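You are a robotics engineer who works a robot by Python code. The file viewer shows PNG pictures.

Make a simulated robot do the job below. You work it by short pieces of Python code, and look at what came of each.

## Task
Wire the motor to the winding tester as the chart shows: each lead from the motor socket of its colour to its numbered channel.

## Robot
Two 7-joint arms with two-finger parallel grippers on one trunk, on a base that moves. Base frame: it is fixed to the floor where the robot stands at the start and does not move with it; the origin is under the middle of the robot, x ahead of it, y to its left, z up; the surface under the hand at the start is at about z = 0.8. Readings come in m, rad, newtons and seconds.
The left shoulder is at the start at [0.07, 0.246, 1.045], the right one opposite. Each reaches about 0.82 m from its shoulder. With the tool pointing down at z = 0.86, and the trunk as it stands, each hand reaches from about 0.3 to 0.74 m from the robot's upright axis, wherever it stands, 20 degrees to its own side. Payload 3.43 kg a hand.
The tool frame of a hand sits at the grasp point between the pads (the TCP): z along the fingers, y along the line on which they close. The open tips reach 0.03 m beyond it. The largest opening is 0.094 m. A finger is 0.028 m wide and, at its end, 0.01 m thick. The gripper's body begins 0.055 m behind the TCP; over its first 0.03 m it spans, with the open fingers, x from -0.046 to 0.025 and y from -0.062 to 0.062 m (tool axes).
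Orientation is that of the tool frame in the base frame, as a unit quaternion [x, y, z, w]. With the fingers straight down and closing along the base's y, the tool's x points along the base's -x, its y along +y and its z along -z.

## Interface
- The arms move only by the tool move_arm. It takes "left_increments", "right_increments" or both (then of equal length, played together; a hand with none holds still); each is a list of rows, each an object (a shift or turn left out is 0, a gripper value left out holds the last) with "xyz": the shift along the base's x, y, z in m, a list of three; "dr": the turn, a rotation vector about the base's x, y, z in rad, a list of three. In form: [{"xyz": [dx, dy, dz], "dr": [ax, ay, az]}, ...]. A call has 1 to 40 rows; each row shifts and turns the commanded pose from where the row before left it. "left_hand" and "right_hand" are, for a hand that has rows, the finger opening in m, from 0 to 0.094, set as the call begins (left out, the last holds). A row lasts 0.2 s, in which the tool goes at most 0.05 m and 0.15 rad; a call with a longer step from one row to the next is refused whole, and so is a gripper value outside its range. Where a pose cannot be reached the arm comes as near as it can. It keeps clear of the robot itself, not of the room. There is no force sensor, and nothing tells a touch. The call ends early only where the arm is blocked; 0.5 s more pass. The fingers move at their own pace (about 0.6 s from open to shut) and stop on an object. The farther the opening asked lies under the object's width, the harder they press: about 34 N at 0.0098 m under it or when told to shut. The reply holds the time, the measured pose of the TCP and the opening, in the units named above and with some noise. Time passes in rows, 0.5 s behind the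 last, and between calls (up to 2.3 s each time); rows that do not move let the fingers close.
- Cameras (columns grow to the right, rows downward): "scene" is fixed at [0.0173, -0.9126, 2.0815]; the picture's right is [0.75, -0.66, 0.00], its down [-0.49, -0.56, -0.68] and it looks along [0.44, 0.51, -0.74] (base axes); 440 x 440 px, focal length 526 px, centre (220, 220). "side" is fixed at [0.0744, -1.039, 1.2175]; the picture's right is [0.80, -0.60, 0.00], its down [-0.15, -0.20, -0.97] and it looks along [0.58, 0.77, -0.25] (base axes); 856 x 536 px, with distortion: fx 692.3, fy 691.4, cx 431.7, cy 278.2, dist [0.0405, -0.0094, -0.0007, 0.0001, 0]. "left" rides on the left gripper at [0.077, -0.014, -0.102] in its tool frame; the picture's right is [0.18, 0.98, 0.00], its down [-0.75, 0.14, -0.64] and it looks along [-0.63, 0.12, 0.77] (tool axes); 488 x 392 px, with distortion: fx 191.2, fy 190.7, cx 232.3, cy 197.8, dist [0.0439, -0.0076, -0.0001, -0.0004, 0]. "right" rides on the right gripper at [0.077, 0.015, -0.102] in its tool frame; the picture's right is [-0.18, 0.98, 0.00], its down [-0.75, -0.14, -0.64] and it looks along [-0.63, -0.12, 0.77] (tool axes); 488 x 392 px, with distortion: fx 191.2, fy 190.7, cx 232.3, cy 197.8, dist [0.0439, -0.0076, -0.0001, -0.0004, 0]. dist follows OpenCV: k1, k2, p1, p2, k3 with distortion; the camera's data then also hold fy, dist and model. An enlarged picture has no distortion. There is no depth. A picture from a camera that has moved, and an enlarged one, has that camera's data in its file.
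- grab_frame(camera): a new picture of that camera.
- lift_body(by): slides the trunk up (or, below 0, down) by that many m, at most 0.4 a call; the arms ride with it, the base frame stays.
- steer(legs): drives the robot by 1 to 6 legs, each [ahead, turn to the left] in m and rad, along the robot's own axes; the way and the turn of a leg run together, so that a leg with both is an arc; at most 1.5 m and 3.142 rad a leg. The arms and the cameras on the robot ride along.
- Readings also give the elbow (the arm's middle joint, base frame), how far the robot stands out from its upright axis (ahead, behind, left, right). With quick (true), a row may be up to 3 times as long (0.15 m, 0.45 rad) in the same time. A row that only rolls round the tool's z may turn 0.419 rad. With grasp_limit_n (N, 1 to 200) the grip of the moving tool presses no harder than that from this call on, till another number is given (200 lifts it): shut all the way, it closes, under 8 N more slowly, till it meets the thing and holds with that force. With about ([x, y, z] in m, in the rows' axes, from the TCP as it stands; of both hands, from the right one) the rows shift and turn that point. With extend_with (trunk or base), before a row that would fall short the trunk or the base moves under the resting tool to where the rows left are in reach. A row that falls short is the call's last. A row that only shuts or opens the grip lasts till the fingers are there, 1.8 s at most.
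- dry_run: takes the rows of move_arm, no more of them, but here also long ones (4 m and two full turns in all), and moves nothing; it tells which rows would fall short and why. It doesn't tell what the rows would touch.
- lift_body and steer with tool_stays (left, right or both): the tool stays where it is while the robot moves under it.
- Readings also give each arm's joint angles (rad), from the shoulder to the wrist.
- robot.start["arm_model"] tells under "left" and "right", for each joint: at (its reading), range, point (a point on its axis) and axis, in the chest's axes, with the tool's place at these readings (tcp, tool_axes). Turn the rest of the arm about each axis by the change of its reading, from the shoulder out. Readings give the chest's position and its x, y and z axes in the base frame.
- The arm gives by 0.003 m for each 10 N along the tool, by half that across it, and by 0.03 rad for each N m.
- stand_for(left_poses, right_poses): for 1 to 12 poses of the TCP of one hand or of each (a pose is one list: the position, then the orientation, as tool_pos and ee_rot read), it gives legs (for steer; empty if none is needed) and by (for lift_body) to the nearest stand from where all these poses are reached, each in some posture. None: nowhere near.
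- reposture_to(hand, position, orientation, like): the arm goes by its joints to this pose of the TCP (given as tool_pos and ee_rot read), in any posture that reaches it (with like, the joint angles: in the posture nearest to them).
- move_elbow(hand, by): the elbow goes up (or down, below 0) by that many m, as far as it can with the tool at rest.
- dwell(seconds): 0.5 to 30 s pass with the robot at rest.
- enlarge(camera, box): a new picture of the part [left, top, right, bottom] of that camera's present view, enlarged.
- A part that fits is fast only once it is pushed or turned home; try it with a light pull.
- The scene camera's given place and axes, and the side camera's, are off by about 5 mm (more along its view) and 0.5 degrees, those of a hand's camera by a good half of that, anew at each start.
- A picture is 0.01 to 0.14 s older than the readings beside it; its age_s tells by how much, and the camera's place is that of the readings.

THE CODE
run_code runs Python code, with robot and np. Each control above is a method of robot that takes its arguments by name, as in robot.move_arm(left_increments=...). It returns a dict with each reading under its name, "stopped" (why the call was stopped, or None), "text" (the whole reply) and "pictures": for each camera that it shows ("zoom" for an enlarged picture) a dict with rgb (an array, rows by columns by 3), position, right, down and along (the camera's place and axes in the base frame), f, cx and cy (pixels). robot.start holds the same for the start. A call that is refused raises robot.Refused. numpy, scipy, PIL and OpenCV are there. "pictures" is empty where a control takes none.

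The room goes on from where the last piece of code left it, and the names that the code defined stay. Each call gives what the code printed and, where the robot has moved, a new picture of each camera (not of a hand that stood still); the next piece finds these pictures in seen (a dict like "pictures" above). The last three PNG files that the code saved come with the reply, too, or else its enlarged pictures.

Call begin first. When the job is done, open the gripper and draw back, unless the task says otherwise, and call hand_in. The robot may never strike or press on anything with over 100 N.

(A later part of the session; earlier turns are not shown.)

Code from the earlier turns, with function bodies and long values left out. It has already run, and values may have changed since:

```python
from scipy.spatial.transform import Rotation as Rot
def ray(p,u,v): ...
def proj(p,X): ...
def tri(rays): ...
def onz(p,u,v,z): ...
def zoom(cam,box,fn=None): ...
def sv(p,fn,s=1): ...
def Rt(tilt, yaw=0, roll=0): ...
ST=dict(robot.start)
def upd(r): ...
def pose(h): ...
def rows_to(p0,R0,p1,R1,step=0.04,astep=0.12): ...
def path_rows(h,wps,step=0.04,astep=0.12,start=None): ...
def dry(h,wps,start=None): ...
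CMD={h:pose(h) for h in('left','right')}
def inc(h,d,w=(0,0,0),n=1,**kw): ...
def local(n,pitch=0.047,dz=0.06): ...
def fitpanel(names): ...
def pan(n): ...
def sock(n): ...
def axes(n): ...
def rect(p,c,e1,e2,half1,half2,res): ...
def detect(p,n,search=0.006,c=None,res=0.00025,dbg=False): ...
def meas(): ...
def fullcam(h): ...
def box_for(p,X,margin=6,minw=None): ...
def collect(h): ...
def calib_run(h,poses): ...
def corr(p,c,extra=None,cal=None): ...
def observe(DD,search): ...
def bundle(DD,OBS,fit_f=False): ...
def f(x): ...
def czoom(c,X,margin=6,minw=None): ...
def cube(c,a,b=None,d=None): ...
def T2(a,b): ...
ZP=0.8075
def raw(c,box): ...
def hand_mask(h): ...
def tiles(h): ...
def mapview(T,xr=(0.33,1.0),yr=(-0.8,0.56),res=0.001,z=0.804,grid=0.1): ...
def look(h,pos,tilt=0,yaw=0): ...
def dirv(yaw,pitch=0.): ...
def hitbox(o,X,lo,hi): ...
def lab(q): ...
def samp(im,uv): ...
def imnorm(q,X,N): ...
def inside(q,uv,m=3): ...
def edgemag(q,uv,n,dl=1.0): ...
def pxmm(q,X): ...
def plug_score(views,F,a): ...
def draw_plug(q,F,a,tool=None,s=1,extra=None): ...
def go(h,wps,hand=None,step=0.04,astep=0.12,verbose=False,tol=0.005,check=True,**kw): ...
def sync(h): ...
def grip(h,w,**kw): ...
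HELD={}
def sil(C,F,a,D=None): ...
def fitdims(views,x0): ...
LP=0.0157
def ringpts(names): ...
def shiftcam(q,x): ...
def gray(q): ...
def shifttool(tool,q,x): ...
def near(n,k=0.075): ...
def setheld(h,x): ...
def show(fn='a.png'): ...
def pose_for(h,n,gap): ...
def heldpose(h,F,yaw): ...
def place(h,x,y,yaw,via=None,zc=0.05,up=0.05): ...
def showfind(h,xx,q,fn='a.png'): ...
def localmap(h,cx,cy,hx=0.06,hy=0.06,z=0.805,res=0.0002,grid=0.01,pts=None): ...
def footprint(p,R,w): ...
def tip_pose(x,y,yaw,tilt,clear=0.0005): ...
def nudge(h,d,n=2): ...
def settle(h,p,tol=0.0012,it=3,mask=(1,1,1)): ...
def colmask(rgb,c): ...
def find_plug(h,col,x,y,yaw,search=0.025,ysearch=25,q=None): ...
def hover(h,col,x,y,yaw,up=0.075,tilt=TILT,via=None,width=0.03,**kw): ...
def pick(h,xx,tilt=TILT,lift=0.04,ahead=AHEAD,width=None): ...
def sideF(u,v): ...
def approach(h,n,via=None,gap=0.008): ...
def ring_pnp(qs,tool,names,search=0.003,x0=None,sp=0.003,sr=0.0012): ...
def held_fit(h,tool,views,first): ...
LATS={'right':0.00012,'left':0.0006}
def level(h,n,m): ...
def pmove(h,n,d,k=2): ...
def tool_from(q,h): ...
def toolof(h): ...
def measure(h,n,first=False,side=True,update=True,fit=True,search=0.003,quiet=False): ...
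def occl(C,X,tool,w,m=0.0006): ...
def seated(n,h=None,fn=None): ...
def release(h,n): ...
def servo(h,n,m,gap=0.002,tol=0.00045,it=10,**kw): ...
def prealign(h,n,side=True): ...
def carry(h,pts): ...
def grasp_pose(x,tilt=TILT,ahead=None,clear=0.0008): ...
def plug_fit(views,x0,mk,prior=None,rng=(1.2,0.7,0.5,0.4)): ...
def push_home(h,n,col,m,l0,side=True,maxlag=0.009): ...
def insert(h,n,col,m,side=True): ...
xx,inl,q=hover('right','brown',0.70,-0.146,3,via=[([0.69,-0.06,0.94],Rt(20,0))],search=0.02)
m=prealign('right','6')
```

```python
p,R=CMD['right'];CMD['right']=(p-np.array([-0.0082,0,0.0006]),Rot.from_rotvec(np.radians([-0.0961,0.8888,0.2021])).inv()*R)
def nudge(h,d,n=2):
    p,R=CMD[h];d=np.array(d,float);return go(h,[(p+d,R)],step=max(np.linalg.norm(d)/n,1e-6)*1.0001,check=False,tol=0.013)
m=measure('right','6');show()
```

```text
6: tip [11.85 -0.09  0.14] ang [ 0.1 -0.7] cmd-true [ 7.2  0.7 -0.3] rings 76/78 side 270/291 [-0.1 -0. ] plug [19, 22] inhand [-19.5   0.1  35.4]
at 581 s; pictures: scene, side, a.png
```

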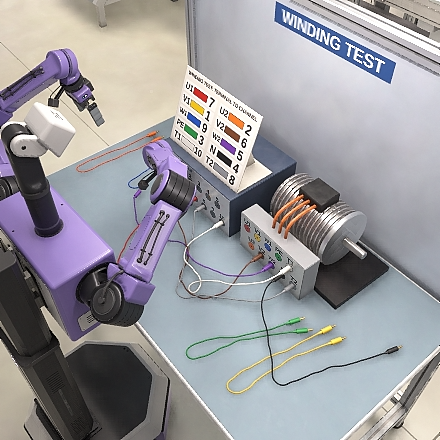

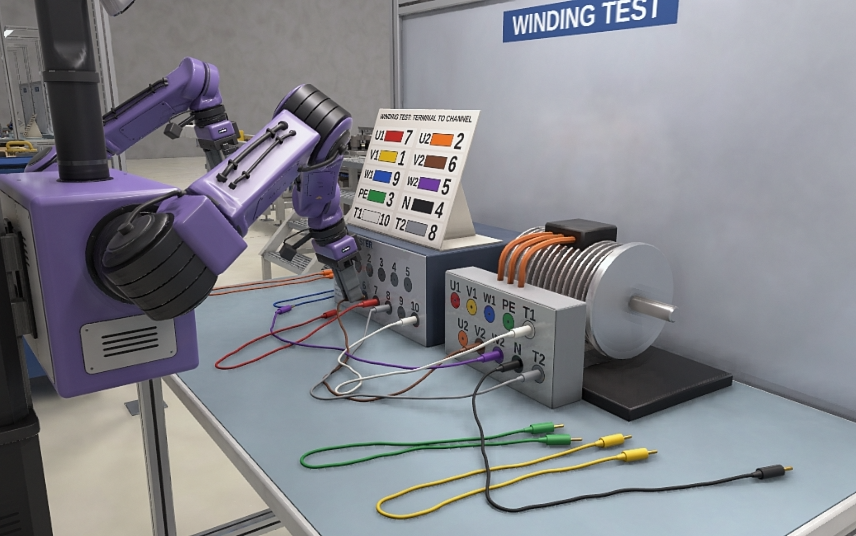

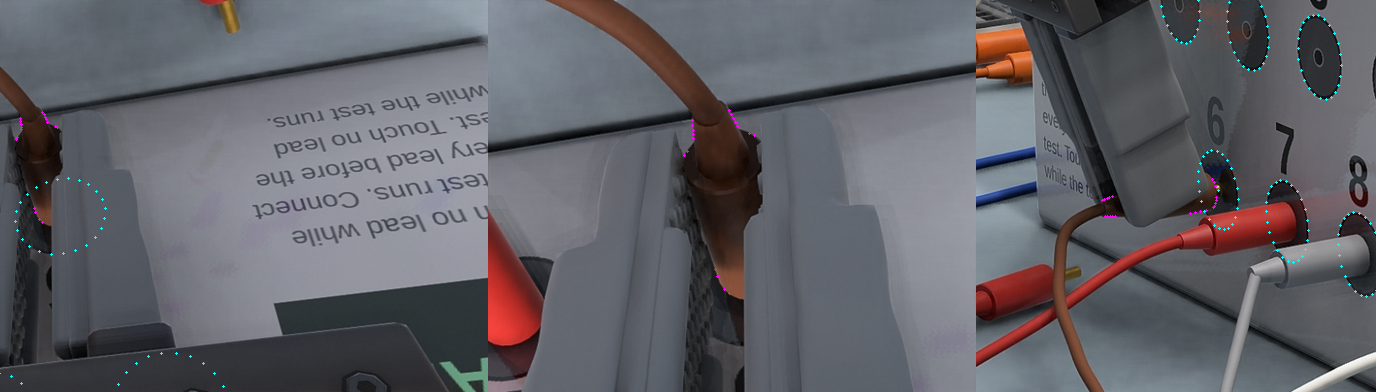

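```python
level('right','6',m);m=measure('right','6')
push_home('right','6','brown',m,np.array([0.0008,0.001,0.0003]),maxlag=0.0105)
```

```text
Traceback (most recent call last):
  File "code63", line 2, in <module>
    level('right','6',m);m=measure('right','6')
    ~~~~~^^^^^^^^^^^^^^^
  File "code39", line 17, in level
    go(h,[(tip+M.apply(p-tip),M*R)],astep=0.02,check=False)
    ~~^^^^^^^^^^^^^^^^^^^^^^^^^^^^^^^^^^^^^^^^^^^^^^^^^^^^^
  File "code26", line 18, in go
    CMD[h]=(pm,Rm); raise Exception('ARRIVAL err %s %s\n'%(e,ea)+r['text'])
                    ^^^^^^^^^^^^^^^^^^^^^^^^^^^^^^^^^^^^^^^^^^^^^^^^^^^^^^^
Exception: ARRIVAL err [-0.0051  0.0005  0.0003] [0.0668 0.7456 0.0945]
time_s: 581.6
left_tool_pos: [0.6195, 0.4009, 1.0803]
left_ee_rot: [-0.002, 0.992, 0.002, 0.13]
left_grip_width: 0.0937
left_joint angles: [2.731, 1.485, 1.058, 1.995, -0.419, -2.424, 1.454]
left_elbow: [0.3229, 0.5336, 1.0813]
right_tool_pos: [0.7325, 0.1038, 0.8729]
right_ee_rot: [0.019, 0.985, -0.003, 0.173]
right_grip_width: 0.0112
right_joint angles: [2.199, -0.199, 0.918, 1.4, -0.789, -1.141, 1.707]
right_elbow: [0.5252, -0.1681, 1.1893]
right joints allow a turn about the tool's z of: [0.873, -5.061]
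trunk travel left (down, up): [-0.622, 0.218]
robot x, y, heading: [0.2178, -0.001, -0.0]
stands out: [0.537, 0.272, 0.599, 0.31]
chest position: [0.2183, 0.0007, 1.0417]
chest axes: [[1.0, 0.0022, 0.0014], [-0.0022, 1.0, -0.0004], [-0.0014, 0.0004, 1.0]]
at 582 s; pictures: scene, side
```

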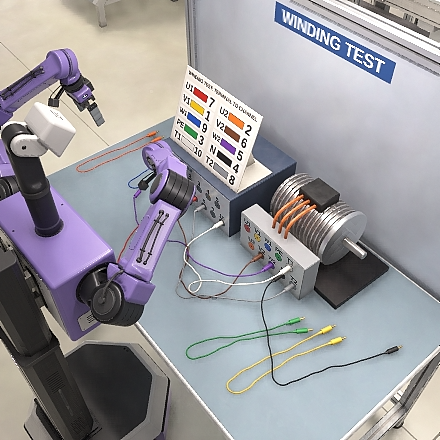

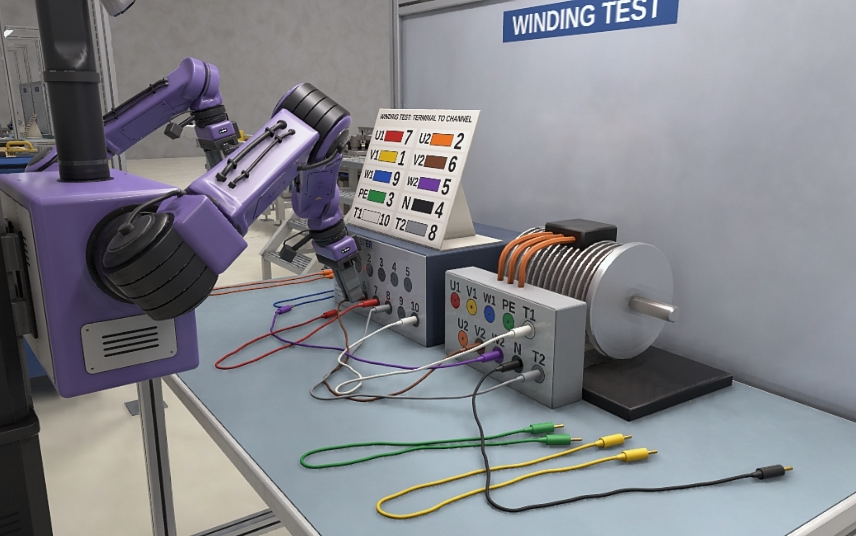

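```python
p,R=CMD['right'];CMD['right']=(p-np.array([-0.0051,0.0005,0.0003]),Rot.from_rotvec(np.radians([0.0668,0.7456,0.0945])).inv()*R)
def level(h,n,m):
    nx,ny,nz=axes(n);w=np.cross(m['a'],nx);p,R=CMD[h];M=Rot.from_rotvec(w);tip=p+R.apply(HELD[h]['F']+HELD[h]['a']*LP)
    go(h,[(tip+M.apply(p-tip),M*R)],astep=0.02,check=False,tol=0.013)
m=measure('right','6')
push_home('right','6','brown',m,np.array([0.0008,0.001,0.0003]),maxlag=0.0095)
go('right',[([0.66,0.0,1.0],Rt(15,0)),([0.64,-0.30,1.02],Rt(15,0))])
```

```text
6: tip [13.74 -0.18  0.23] ang [-0.1  0.3] cmd-true [ 5.5  0.8 -0.2] rings 79/81 side 265/282 [-0.1 -0. ] plug [19, 23] inhand [-19.5   0.   35.4]
 depth,lag [(15.5, 5.9), (15.9, 6.1), (15.8, 6.6)] lat [-0.13  0.57] inhand [-19.6   0.1  35.1]
 pull: depth 15.73 lag [-0.6  0.5  0.3]
6 face offset mm [ 0.15 -0.07 -0.03] ang [0.3 0.4] [44, 46]
at 594 s; pictures: scene, right, side, b.png
```

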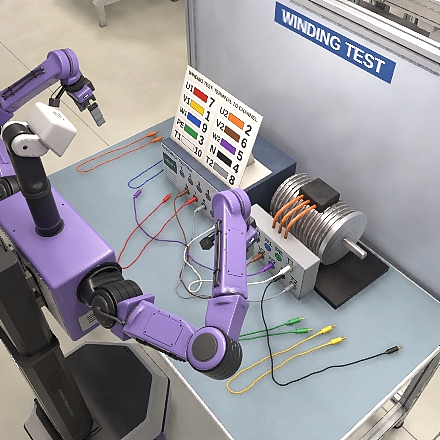

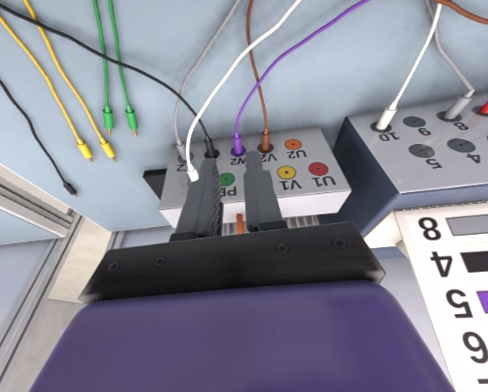

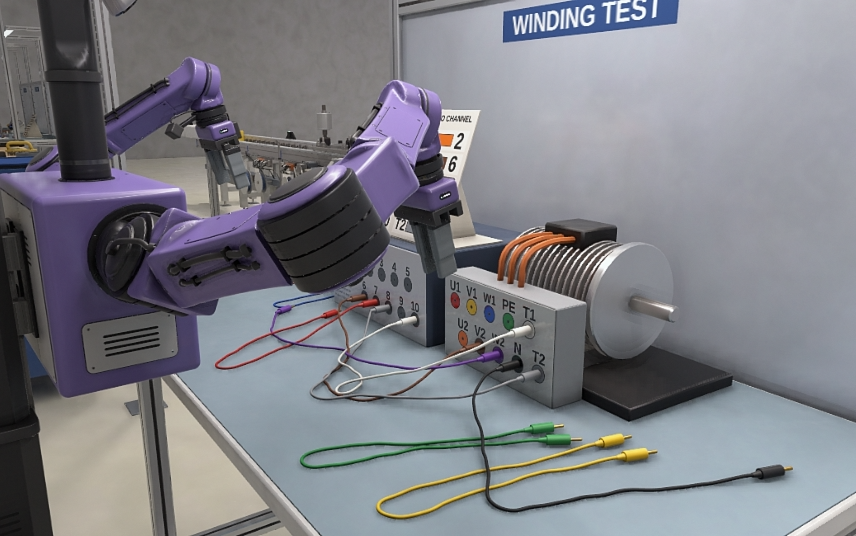

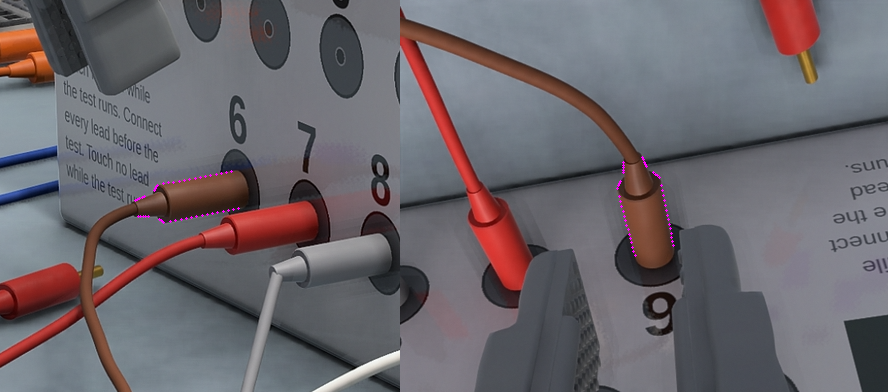

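```python
sync('left')
pp,RR=tip_pose(0.654,0.288,-90,10);pe,Re=tip_pose(0.47,0.40,-90,15)
print(dry('left',[([0.64,0.34,0.98],Rt(10,-60)),(pp+[0,0,0.07],RR),(pp,RR),(pe+[0,0,0.005],Re),(pe+[0,0,0.1],Re)])['text'])
go('left',[([0.64,0.34,0.98],Rt(10,-60)),(pp+[0,0,0.075],RR)],hand=0.022);upd(robot.dwell(seconds=0.5))
sv(localmap('left',0.66,0.275,0.06,0.07,0.803,0.0003,pts=footprint(pp,RR,0.022)),'a.png')
```

```text
every row is in reach
at 598 s; pictures: scene, left, side, a.png
```

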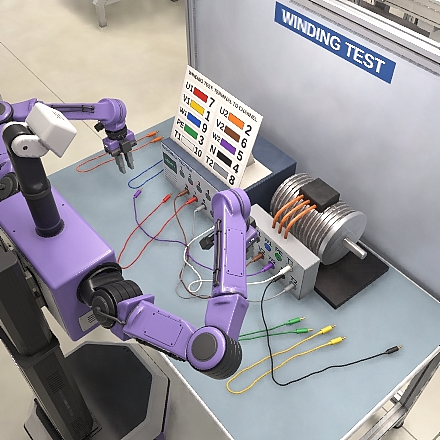

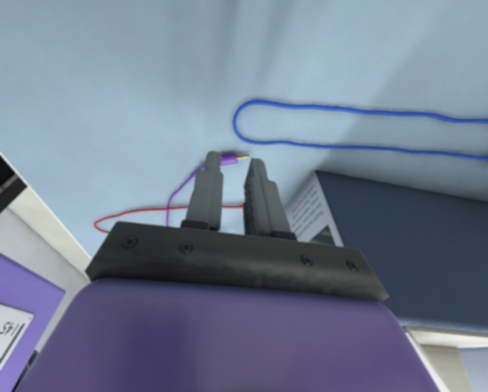

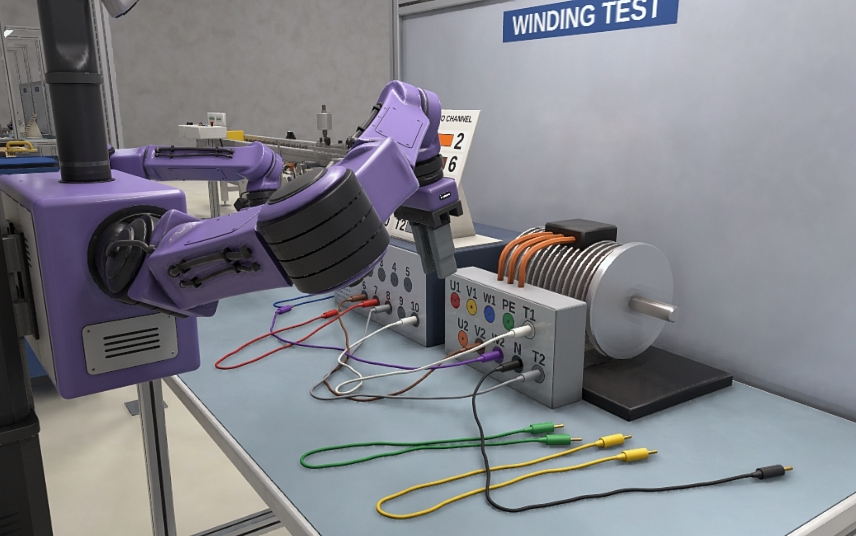

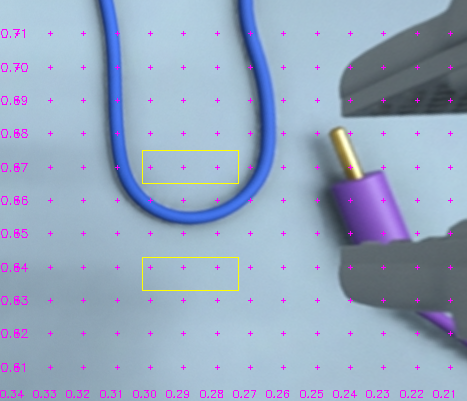

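```python
pp,RR=tip_pose(0.656,0.288,-90,2,0.0002)
go('left',[(pp+[0,0,0.012],RR)],step=0.02);print(settle('left',pp+[0,0,0.012]));nudge('left',[0,0,-0.012],4);e=pose('left')[0]-pp;print(e*1000)
if e[2]>0.0008: nudge('left',[0,0,-min(e[2],0.002)*0.7])
w=grip('left',0.0);print(w);assert 0.0015<w<0.006
nudge('left',[0,0,0.006],2)
pm,Rm=tip_pose(0.60,0.36,-95,8,0.005);pe,Re=tip_pose(0.47,0.40,-95,15,0.004)
go('left',[(pm,Rm),(pe,Re)],step=0.012);print(ST['left_grip_width'])
nudge('left',[0,0,-0.003],2);grip('left',0.022);nudge('left',[0,0,0.08],3)
go('left',[([0.56,0.38,0.98],Rt(5,-40))])
T=[look('left',[0.66,0.33,1.02],5),look('left',[0.58,0.33,1.02],-15)]
sv(mapview(T,xr=(0.42,0.95),yr=(0.0,0.55),res=0.0008,grid=0.05),'a.png')
```

```text
[-1.5     0.053   0.0122]
[-0.4     0.753  -0.4878]
0.003
0.003
at 618 s; pictures: scene, left, side, a.png
```

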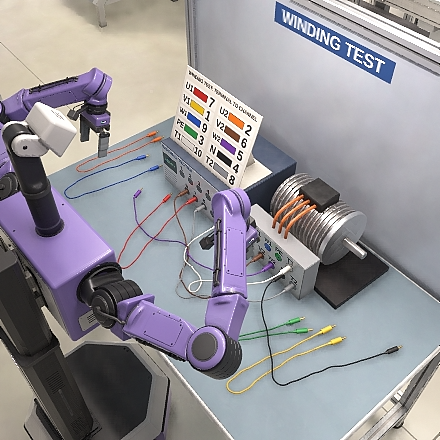

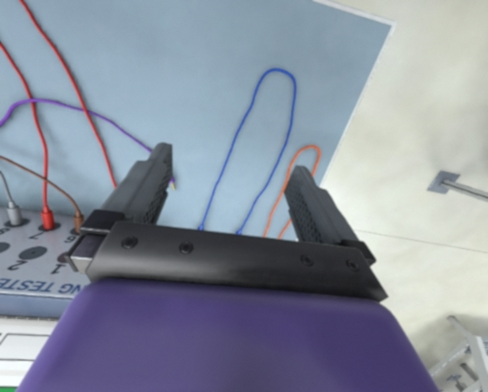

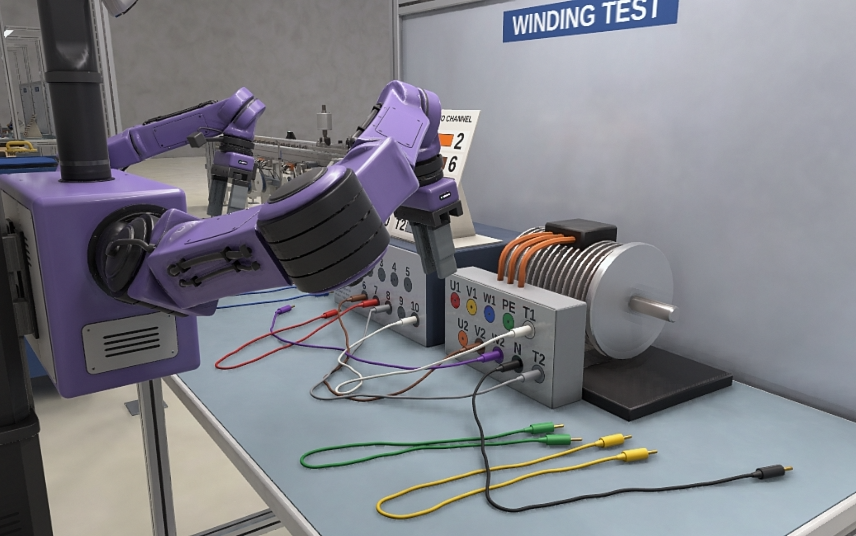

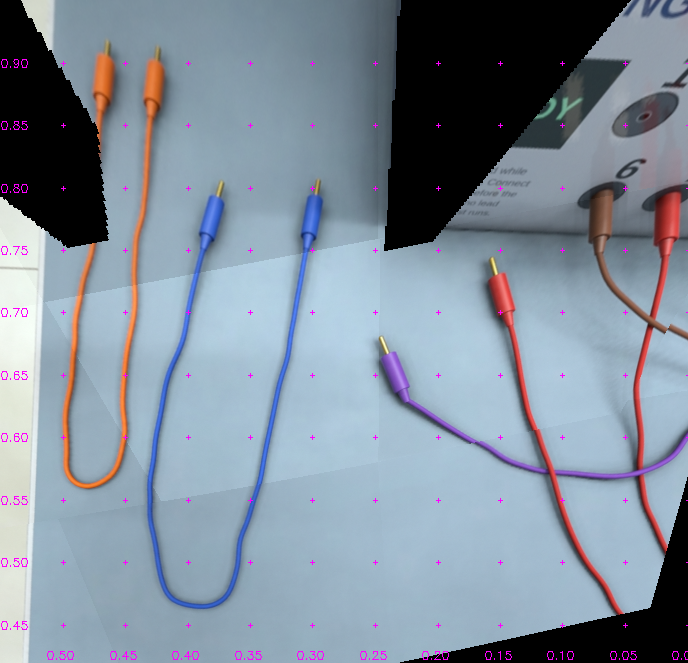

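```python
UPR=([0.62,-0.36,1.25],Rt(10,0))
go('right',[UPR]);print(ST['right_elbow'],ST['chest position'])
sync('left')
xx,inl,q=hover('left','blue',0.792,0.297,-10,tilt=25,via=[([0.68,0.33,0.98],Rt(20,-10))],search=0.015);showfind('left',xx,q,'c.png');assert inl>50
pick('left',xx,tilt=25)
approach('left','9',via=carry('left',[(0.70,0.30,0.90,-10),(0.67,0.15,0.94,-15),(0.68,-0.03,0.92,-15)]))
m=prealign('left','9')
```

```text
[0.3396, -0.462, 1.2318] [0.2195, -0.0, 1.0418]
blue plug [0.7898 0.2992] -10.2 inl 90
picked: err [-0.3  0.7 -0.6] w 0.0116 0.0116 elbow [0.4086, 0.5121, 1.051] chest z 1.0418
9: tip [-8.07  0.29  0.39] ang [ 0.8 -0.2] cmd-true [-1.  -0.  -0.8] rings 104/109 side 224/233 [ 0. -0.] plug [31, 47] inhand [-13.8   0.   36.1]
9: tip [-7.36  0.41  0.37] ang [-0.3 -0.1] cmd-true [-1.8 -0.4 -0.5] rings 97/105 side 214/226 [-0.  0.] plug [33, 41] inhand [-13.8  -0.1  35.9]
at 638 s; pictures: scene, right, left, side, c.png, a.png
```

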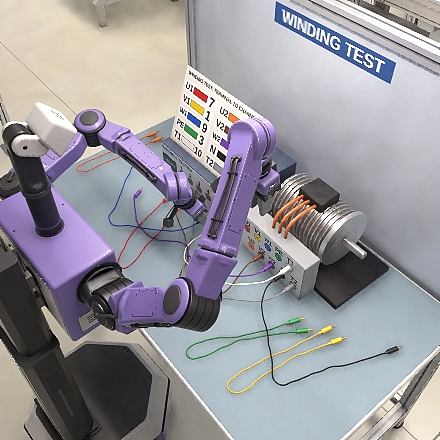

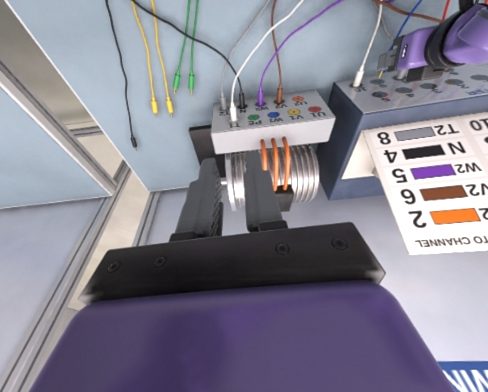

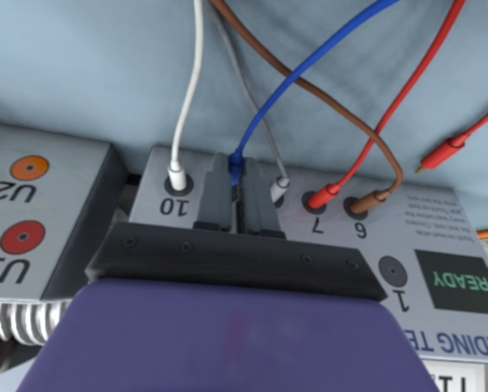

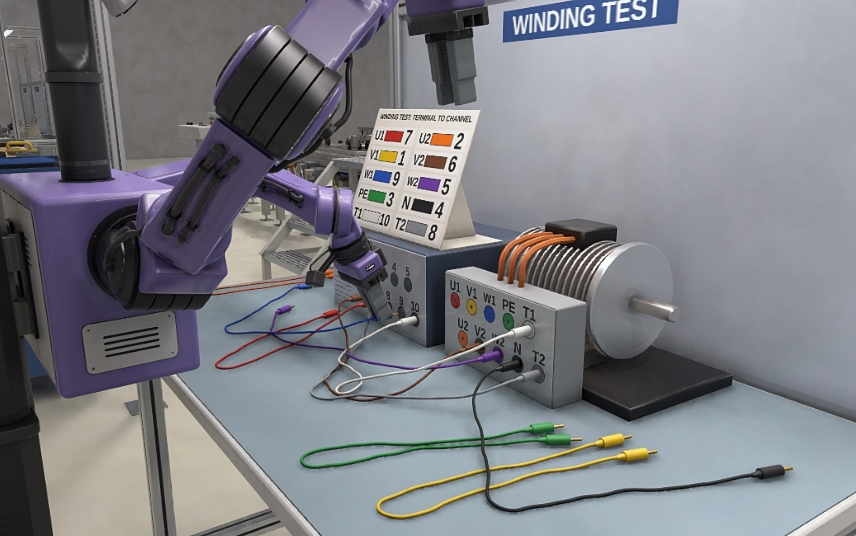

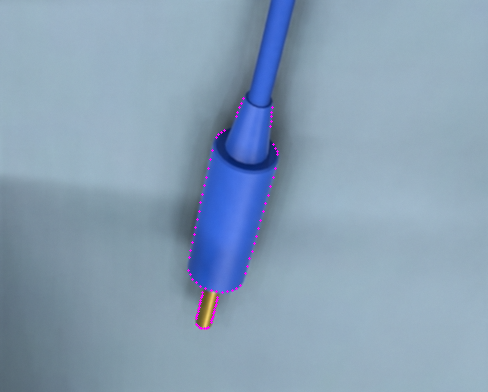

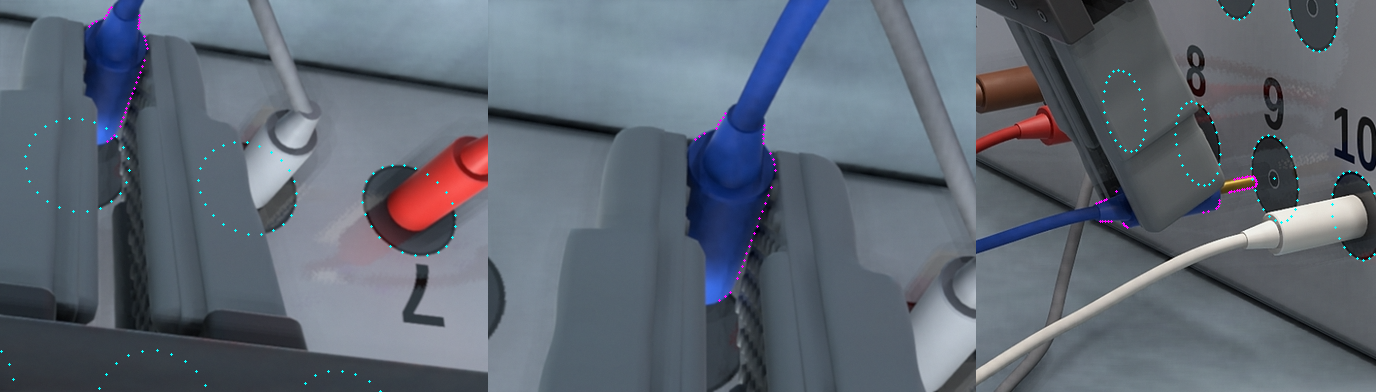

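```python
LATS['left']=0.0002;push_home.__defaults__=(True,0.0095)
gl=dict(HELD['left'])
insert('left','9','blue',m)
def pose_for(h,n,gap,roll=0):
    nx,ny,nz=axes(n);g=HELD[h];pit=np.degrees(np.arctan2(g['a'][2],-g['a'][0]))
    R=Rt(pit,np.degrees(pan(n)[3]),roll);return sock(n)-nx*gap-R.apply(g['F']+g['a']*LP),R
HELD['left']=gl
for n in('U2','W1'):
  for roll in(0,-15,-25):
    p,R=pose_for('left',n,-0.022,roll);print(n,roll,R.apply([0,0,-1]),dry('left',[(p+[-0.06,0,0.02],R),(p,R)])['text'][:170])
HELD.pop('left')
```

```text
try 0 from [-2.49 -0.25  0.27] to [ 2.71  0.35 -0.22] lag [-0.4  0.5 -1. ] 115 [31, 30]
 depth,lag [(5.2, 1.1), (9.3, 0.9), (11.1, 2.9), (11.7, 4.3), (15.7, 2.7), (15.8, 3.7), (15.8, 5.2)] lat [ 0.19 -0.04] inhand [-13.8  -0.1  35.8]
 pull: depth 15.8 lag [-0.8  0.3 -0. ]
9 face offset mm [0.31 0.1  0.1 ] ang [-0.5  0.1] [46, 46]
U2 0 [-0.4215  0.0273  0.9064] every row is in reach
U2 -15 [-0.4063  0.2614  0.8755] every row is in reach
U2 -25 [-0.3967  0.4096  0.8215] every row is in reach
W1 0 [-0.4215  0.0273  0.9064] left hand would fall short: row 3, 4 (row 3: the arm would meet the robot's body; short by 0.054 m and 0.0 rad; no clear posture reaches the last pose from here; it does 
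W1 -15 [-0.4063  0.2614  0.8755] left hand would fall short: row 4 (row 4: the arm would meet the robot's body; short by 0.053 m and 0.0 rad; no clear posture reaches the last pose from here; it does wit
W1 -25 [-0.3967  0.4096  0.8215] every row is in reach
at 661 s; pictures: scene, left, side, b.png
```

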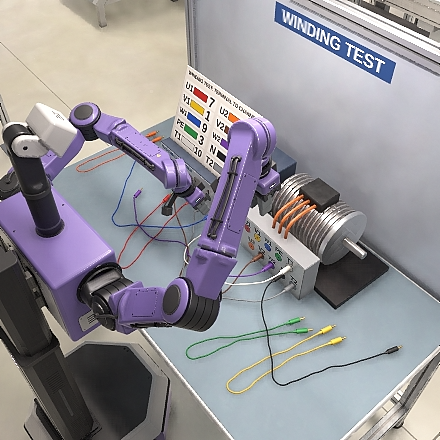

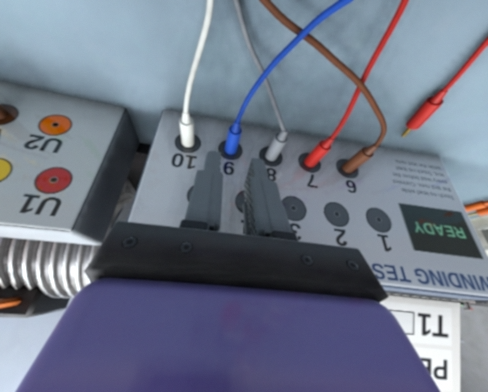

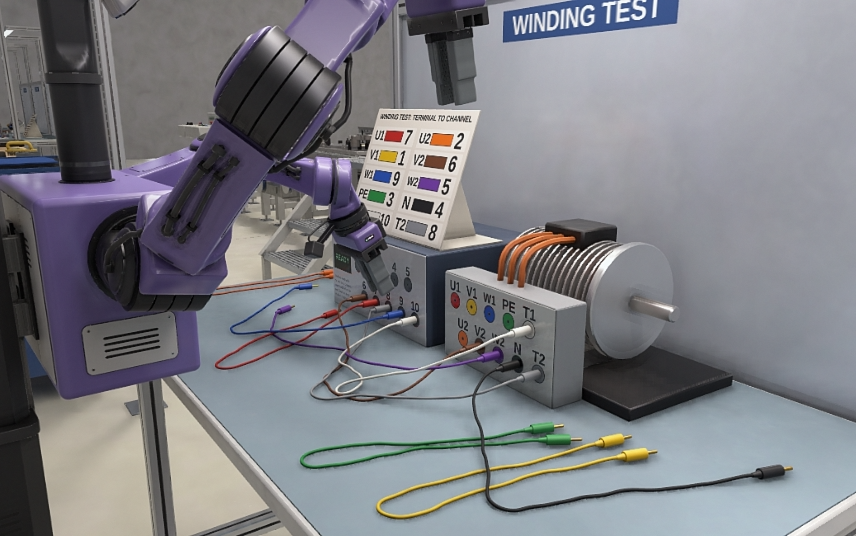

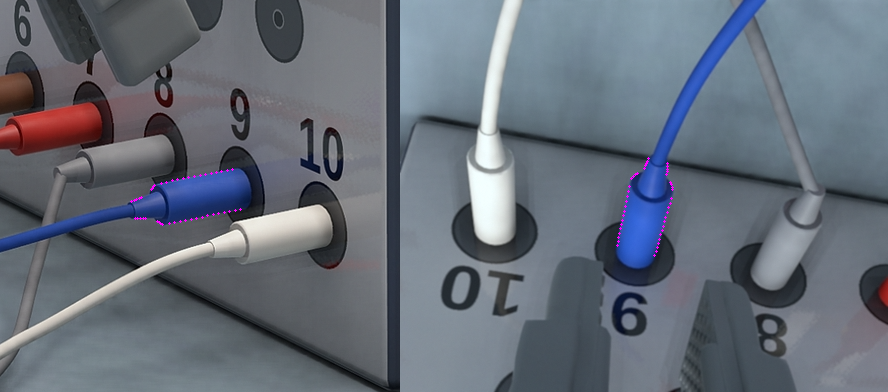

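```python
def approach(h,n,via=None,gap=0.008,roll=0):
    p,R=pose_for(h,n,gap,roll);nx=axes(n)[0]
    go(h,(via or [])+[(p-nx*0.03+[0,0,0.015],R)],step=0.025);go(h,[(p,R)],step=0.012)
def release(h,n):
    grip(h,0.022);HELD.pop(h,None);nx=axes(n)[0];u=CMD[h][1].apply([0,0,-1]);u-=nx*(u@nx);u/=np.linalg.norm(u)
    nudge(h,u*0.03-nx*0.012,3);nudge(h,u*0.02-nx*0.012,2);upd(robot.dwell(seconds=0.5))
def heldpose(h,F,yaw,roll=0):
    g=HELD[h];pit=np.degrees(np.arctan2(g['a'][2],-g['a'][0]));R=Rt(pit,yaw,roll);return np.array(F)-R.apply(g['F']),R
def carry(h,pts): return [heldpose(h,p[:3],*p[3:]) for p in pts]
F0=sideF(311,287);print(F0)
xx,inl,q=hover('left','blue',F0[0],F0[1],-10,via=[([0.67,0.05,0.98],Rt(20,0)),([0.70,0.33,0.98],Rt(20,0))],search=0.025);showfind('left',xx,q,'c.png');assert inl>50
pick('left',xx)
approach('left','W1',roll=-28,via=carry('left',[(0.70,0.36,0.95,-5),(0.65,0.2,1.02,-5),(0.64,0.0,1.02,-10,-15),(0.67,-0.2,0.97,-15,-28)]))
m=prealign('left','W1')
```

```text
[0.7803 0.3654 0.8075]
blue plug [0.7861 0.3727] -15.5 inl 82
picked: err [-0.3 -0.8  1.1] w 0.0112 0.0112 elbow [0.3837, 0.5187, 1.0467] chest z 1.0362
W1: tip [-6.35  0.98  1.32] ang [0.3 0.1] cmd-true [-0.9 -1.3 -1.1] rings 337/352 side 361/386 [0.  0.1] plug [28, 66] inhand [-18.2  -0.4  35.9]
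W1: tip [-6.3   1.    1.34] ang [0.3 0.1] cmd-true [-0.9 -1.3 -1.2] rings 337/356 side 362/385 [0.  0.1] plug [25, 66] inhand [-18.2  -0.3  35.9]
at 681 s; pictures: scene, left, side, c.png, a.png
```

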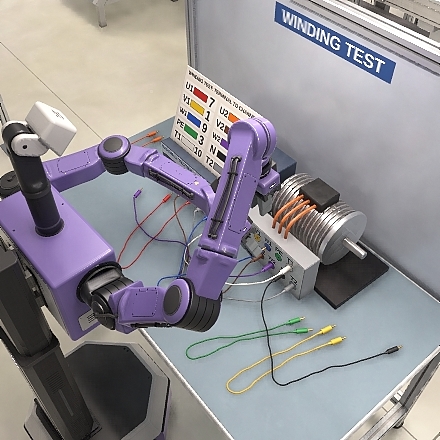

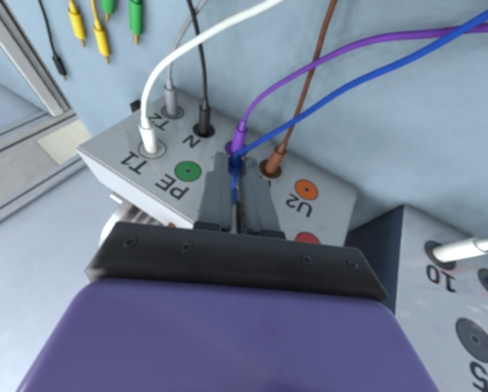

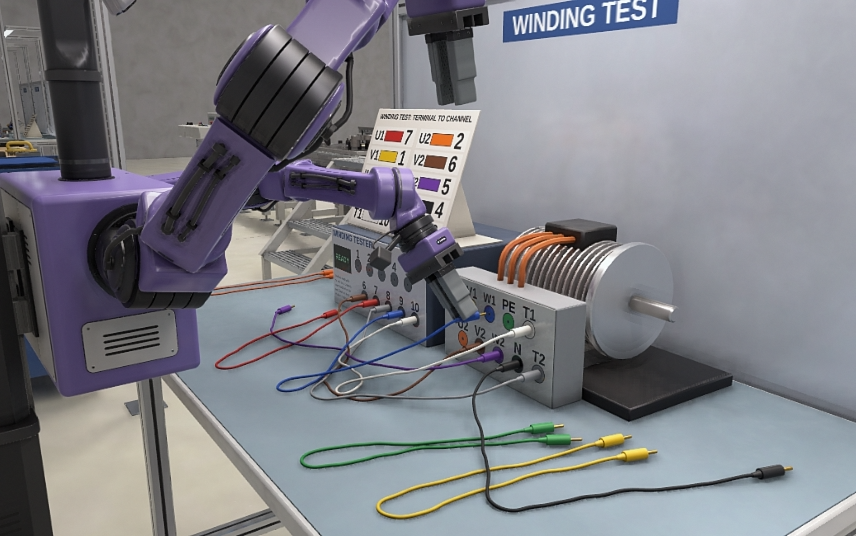

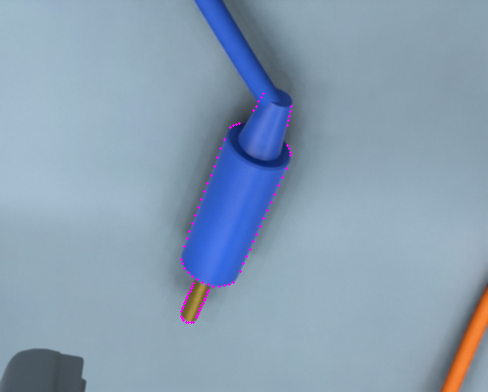

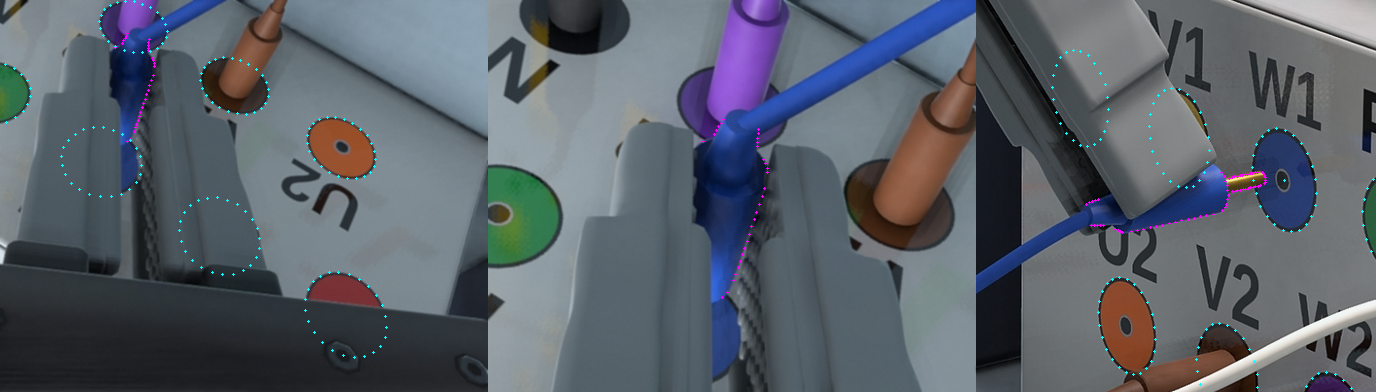

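```python
insert('left','W1','blue',m)
xx,inl,q=hover('left','orange',0.897,0.424,-3,via=[([0.66,-0.1,1.02],Rt(20,0,-15)),([0.66,0.2,1.02],Rt(20,0)),([0.72,0.42,0.98],Rt(20,0))],search=0.015);showfind('left',xx,q,'c.png');assert inl>50
```

```text
try 0 from [-2.97  0.15 -0.25] to [ 2.54 -0.07  0.14] lag [ 0.7 -0.5 -1. ] 360 [29, 53]
 depth,lag [(5.1, 2.1), (8.8, 2.3), (10.7, 4.4), (11.5, 5.5), (11.9, 7.3), (15.9, 5.3), (15.8, 6.6)] lat [ 0.23 -0.05] inhand [-18.2  -0.3  35.7]
 pull: depth 15.8 lag [-0.8 -0.2  0.3]
W1 face offset mm [ 0.03 -0.09  0.06] ang [-0.2  0.7] [46, 45]
orange plug [0.8921 0.4247] -6.6 inl 83
at 712 s; pictures: scene, left, side, b.png, c.png
```

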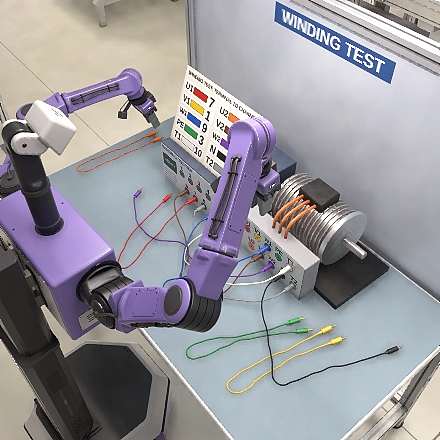

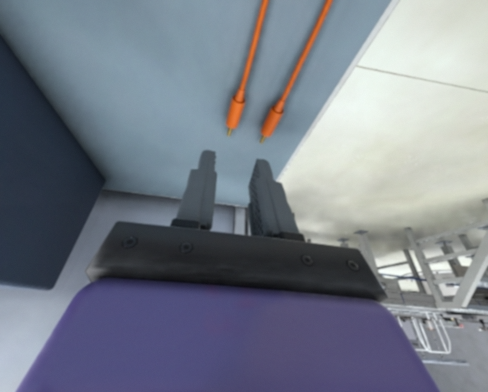

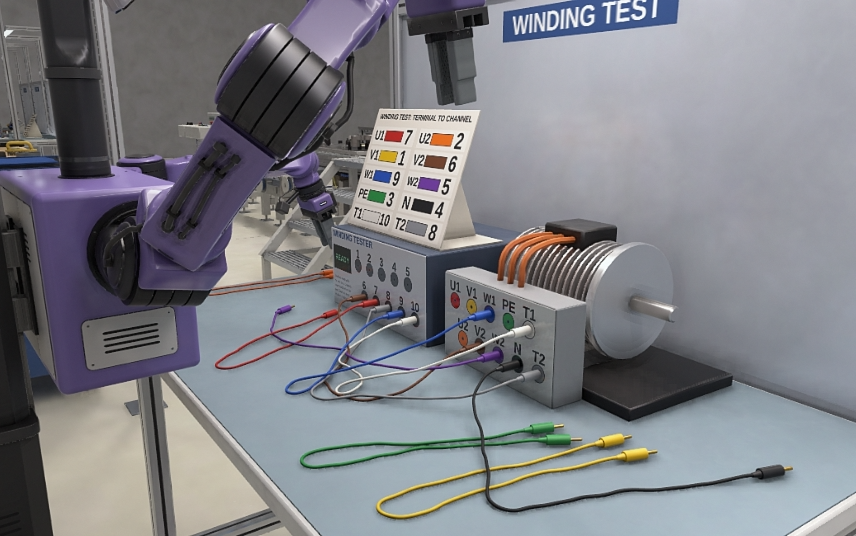

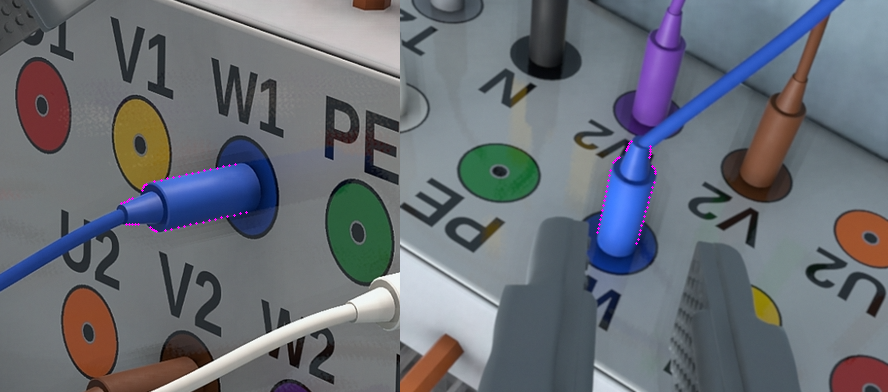

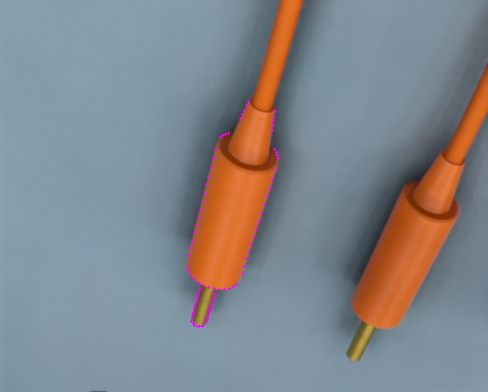

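```python
pick('left',xx)
approach('left','2',via=carry('left',[(0.78,0.40,0.95,-5),(0.69,0.30,0.98,-10),(0.68,0.10,0.96,-15)]))
m=prealign('left','2')
assert m['inl'][1]>22 and m['inl'][0]>8
insert('left','2','orange',m)
go('left',[([0.67,0.15,1.02],Rt(10,0))])
T=[look('left',[0.66,0.30,1.03],3)]
sv(mapview(T,xr=(0.5,0.95),yr=(0.0,0.55),res=0.001,grid=0.05),'c.png')
```

```text
picked: err [ 0.3 -1.5 -0.7] w 0.0112 0.0112 elbow [0.4696, 0.477, 1.0605] chest z 1.0413
2: tip [-6.42  0.25  0.26] ang [0.2 0.6] cmd-true [-0.7 -0.3 -0. ] rings 246/261 side 328/349 [ 0. -0.] plug [16, 50] inhand [-18.2  -0.1  35. ]
2: tip [-6.48  0.19  0.39] ang [0.2 0.7] cmd-true [-0.6 -0.2 -0.1] rings 247/263 side 337/350 [ 0. -0.] plug [18, 50] inhand [-18.2  -0.1  35. ]
 try 0 from [-2.61  0.4  -0.09] to [ 3.03  0.41 -0.31] lag [ 0.5 -0.7  0.3] 262 [15, 36]
 depth,lag [(5.2, 2.3), (9.1, 2.3), (10.6, 4.8), (11.6, 5.5), (15.0, 4.3), (16.1, 5.1), (16.0, 6.5)] lat [0.03 0.1 ] inhand [-18.3  -0.2  34.7]
 pull: depth 16.02 lag [-0.7 -0.3  0.5]
2 face offset mm [ 0.16 -0.02 -0.06] ang [-0.1  1. ] [46, 46]
at 749 s; pictures: scene, left, side, a.png, b.png, c.png
```

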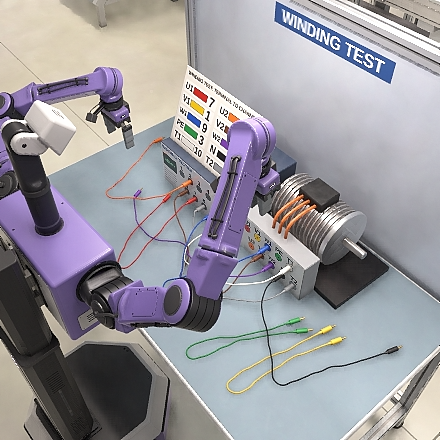

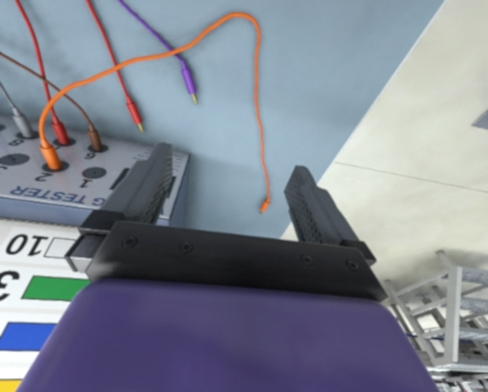

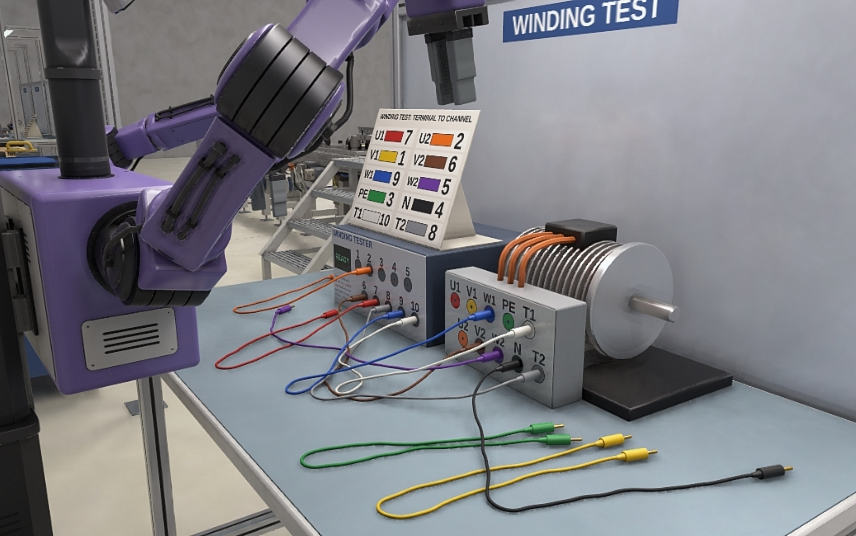

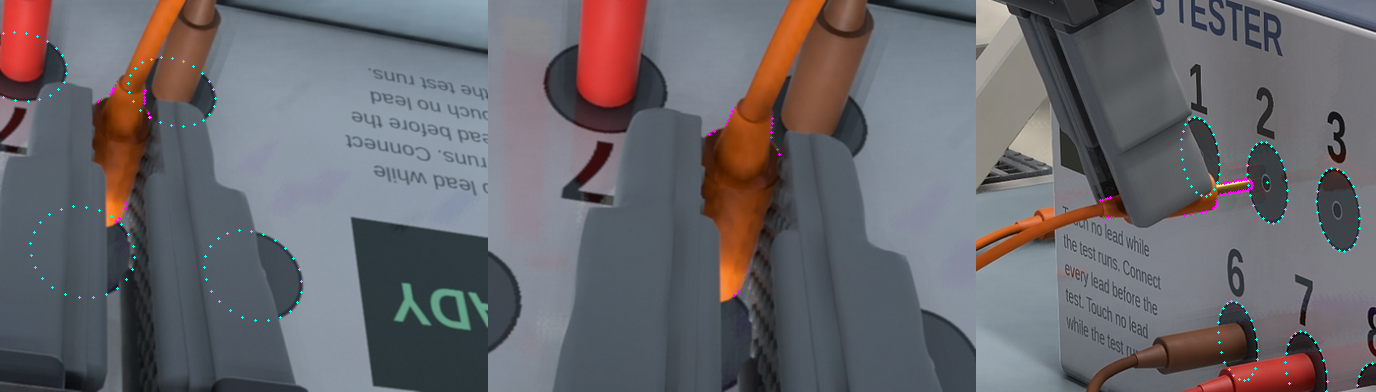

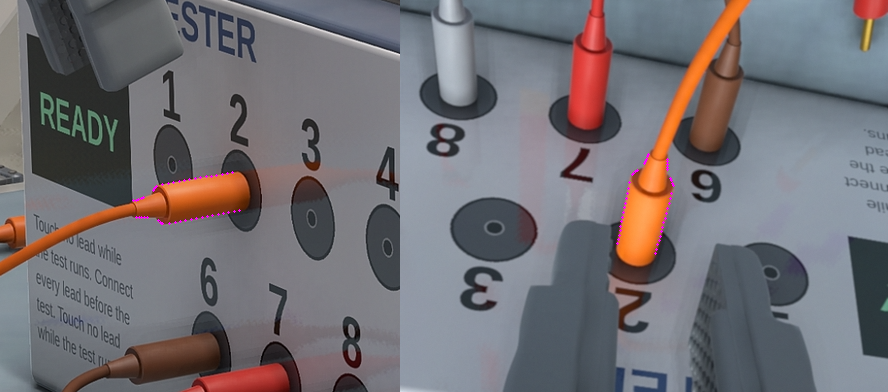

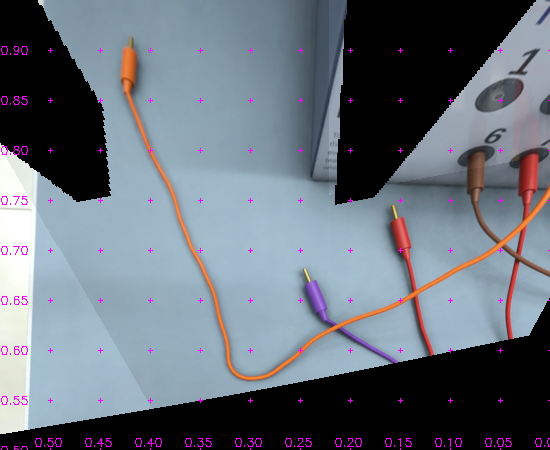

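```python
xx,inl,q=hover('left','orange',0.895,0.42,-3,via=[([0.72,0.40,1.0],Rt(15,0))],search=0.02);assert inl>50
pick('left',xx)
p,R=pose_for('left','U2',0.010,-15)
go('left',carry('left',[(0.78,0.40,0.97,-5),(0.65,0.28,1.03,-5),(0.64,0.0,1.03,-10,-10),(0.68,-0.16,0.97,-10,-15)])+[(p+[-0.004,0.012,0.07],R)],step=0.025)
go('left',[(p+[-0.002,0.006,0.03],R),(p,R)],step=0.012)
m=prealign('left','U2')
```

```text
orange plug [0.8933 0.4188] -4.8 inl 84
picked: err [-0.6  0.1 -0.6] w 0.011 0.011 elbow [0.466, 0.4761, 1.0626] chest z 1.041
U2: tip [-9.22  1.03 -0.19] ang [-0.1 -0.6] cmd-true [-0.  -1.4 -0.4] rings 100/102 side 322/346 [0.1 0.1] plug [29, 51] inhand [-18.6  -0.4  35.6]
U2: tip [-9.15  1.17 -0.01] ang [-0.  -0.6] cmd-true [-0.1 -1.5 -0.5] rings 99/102 side 324/345 [0.1 0. ] plug [29, 50] inhand [-18.6  -0.3  35.6]
at 769 s; pictures: scene, left, side, a.png
```

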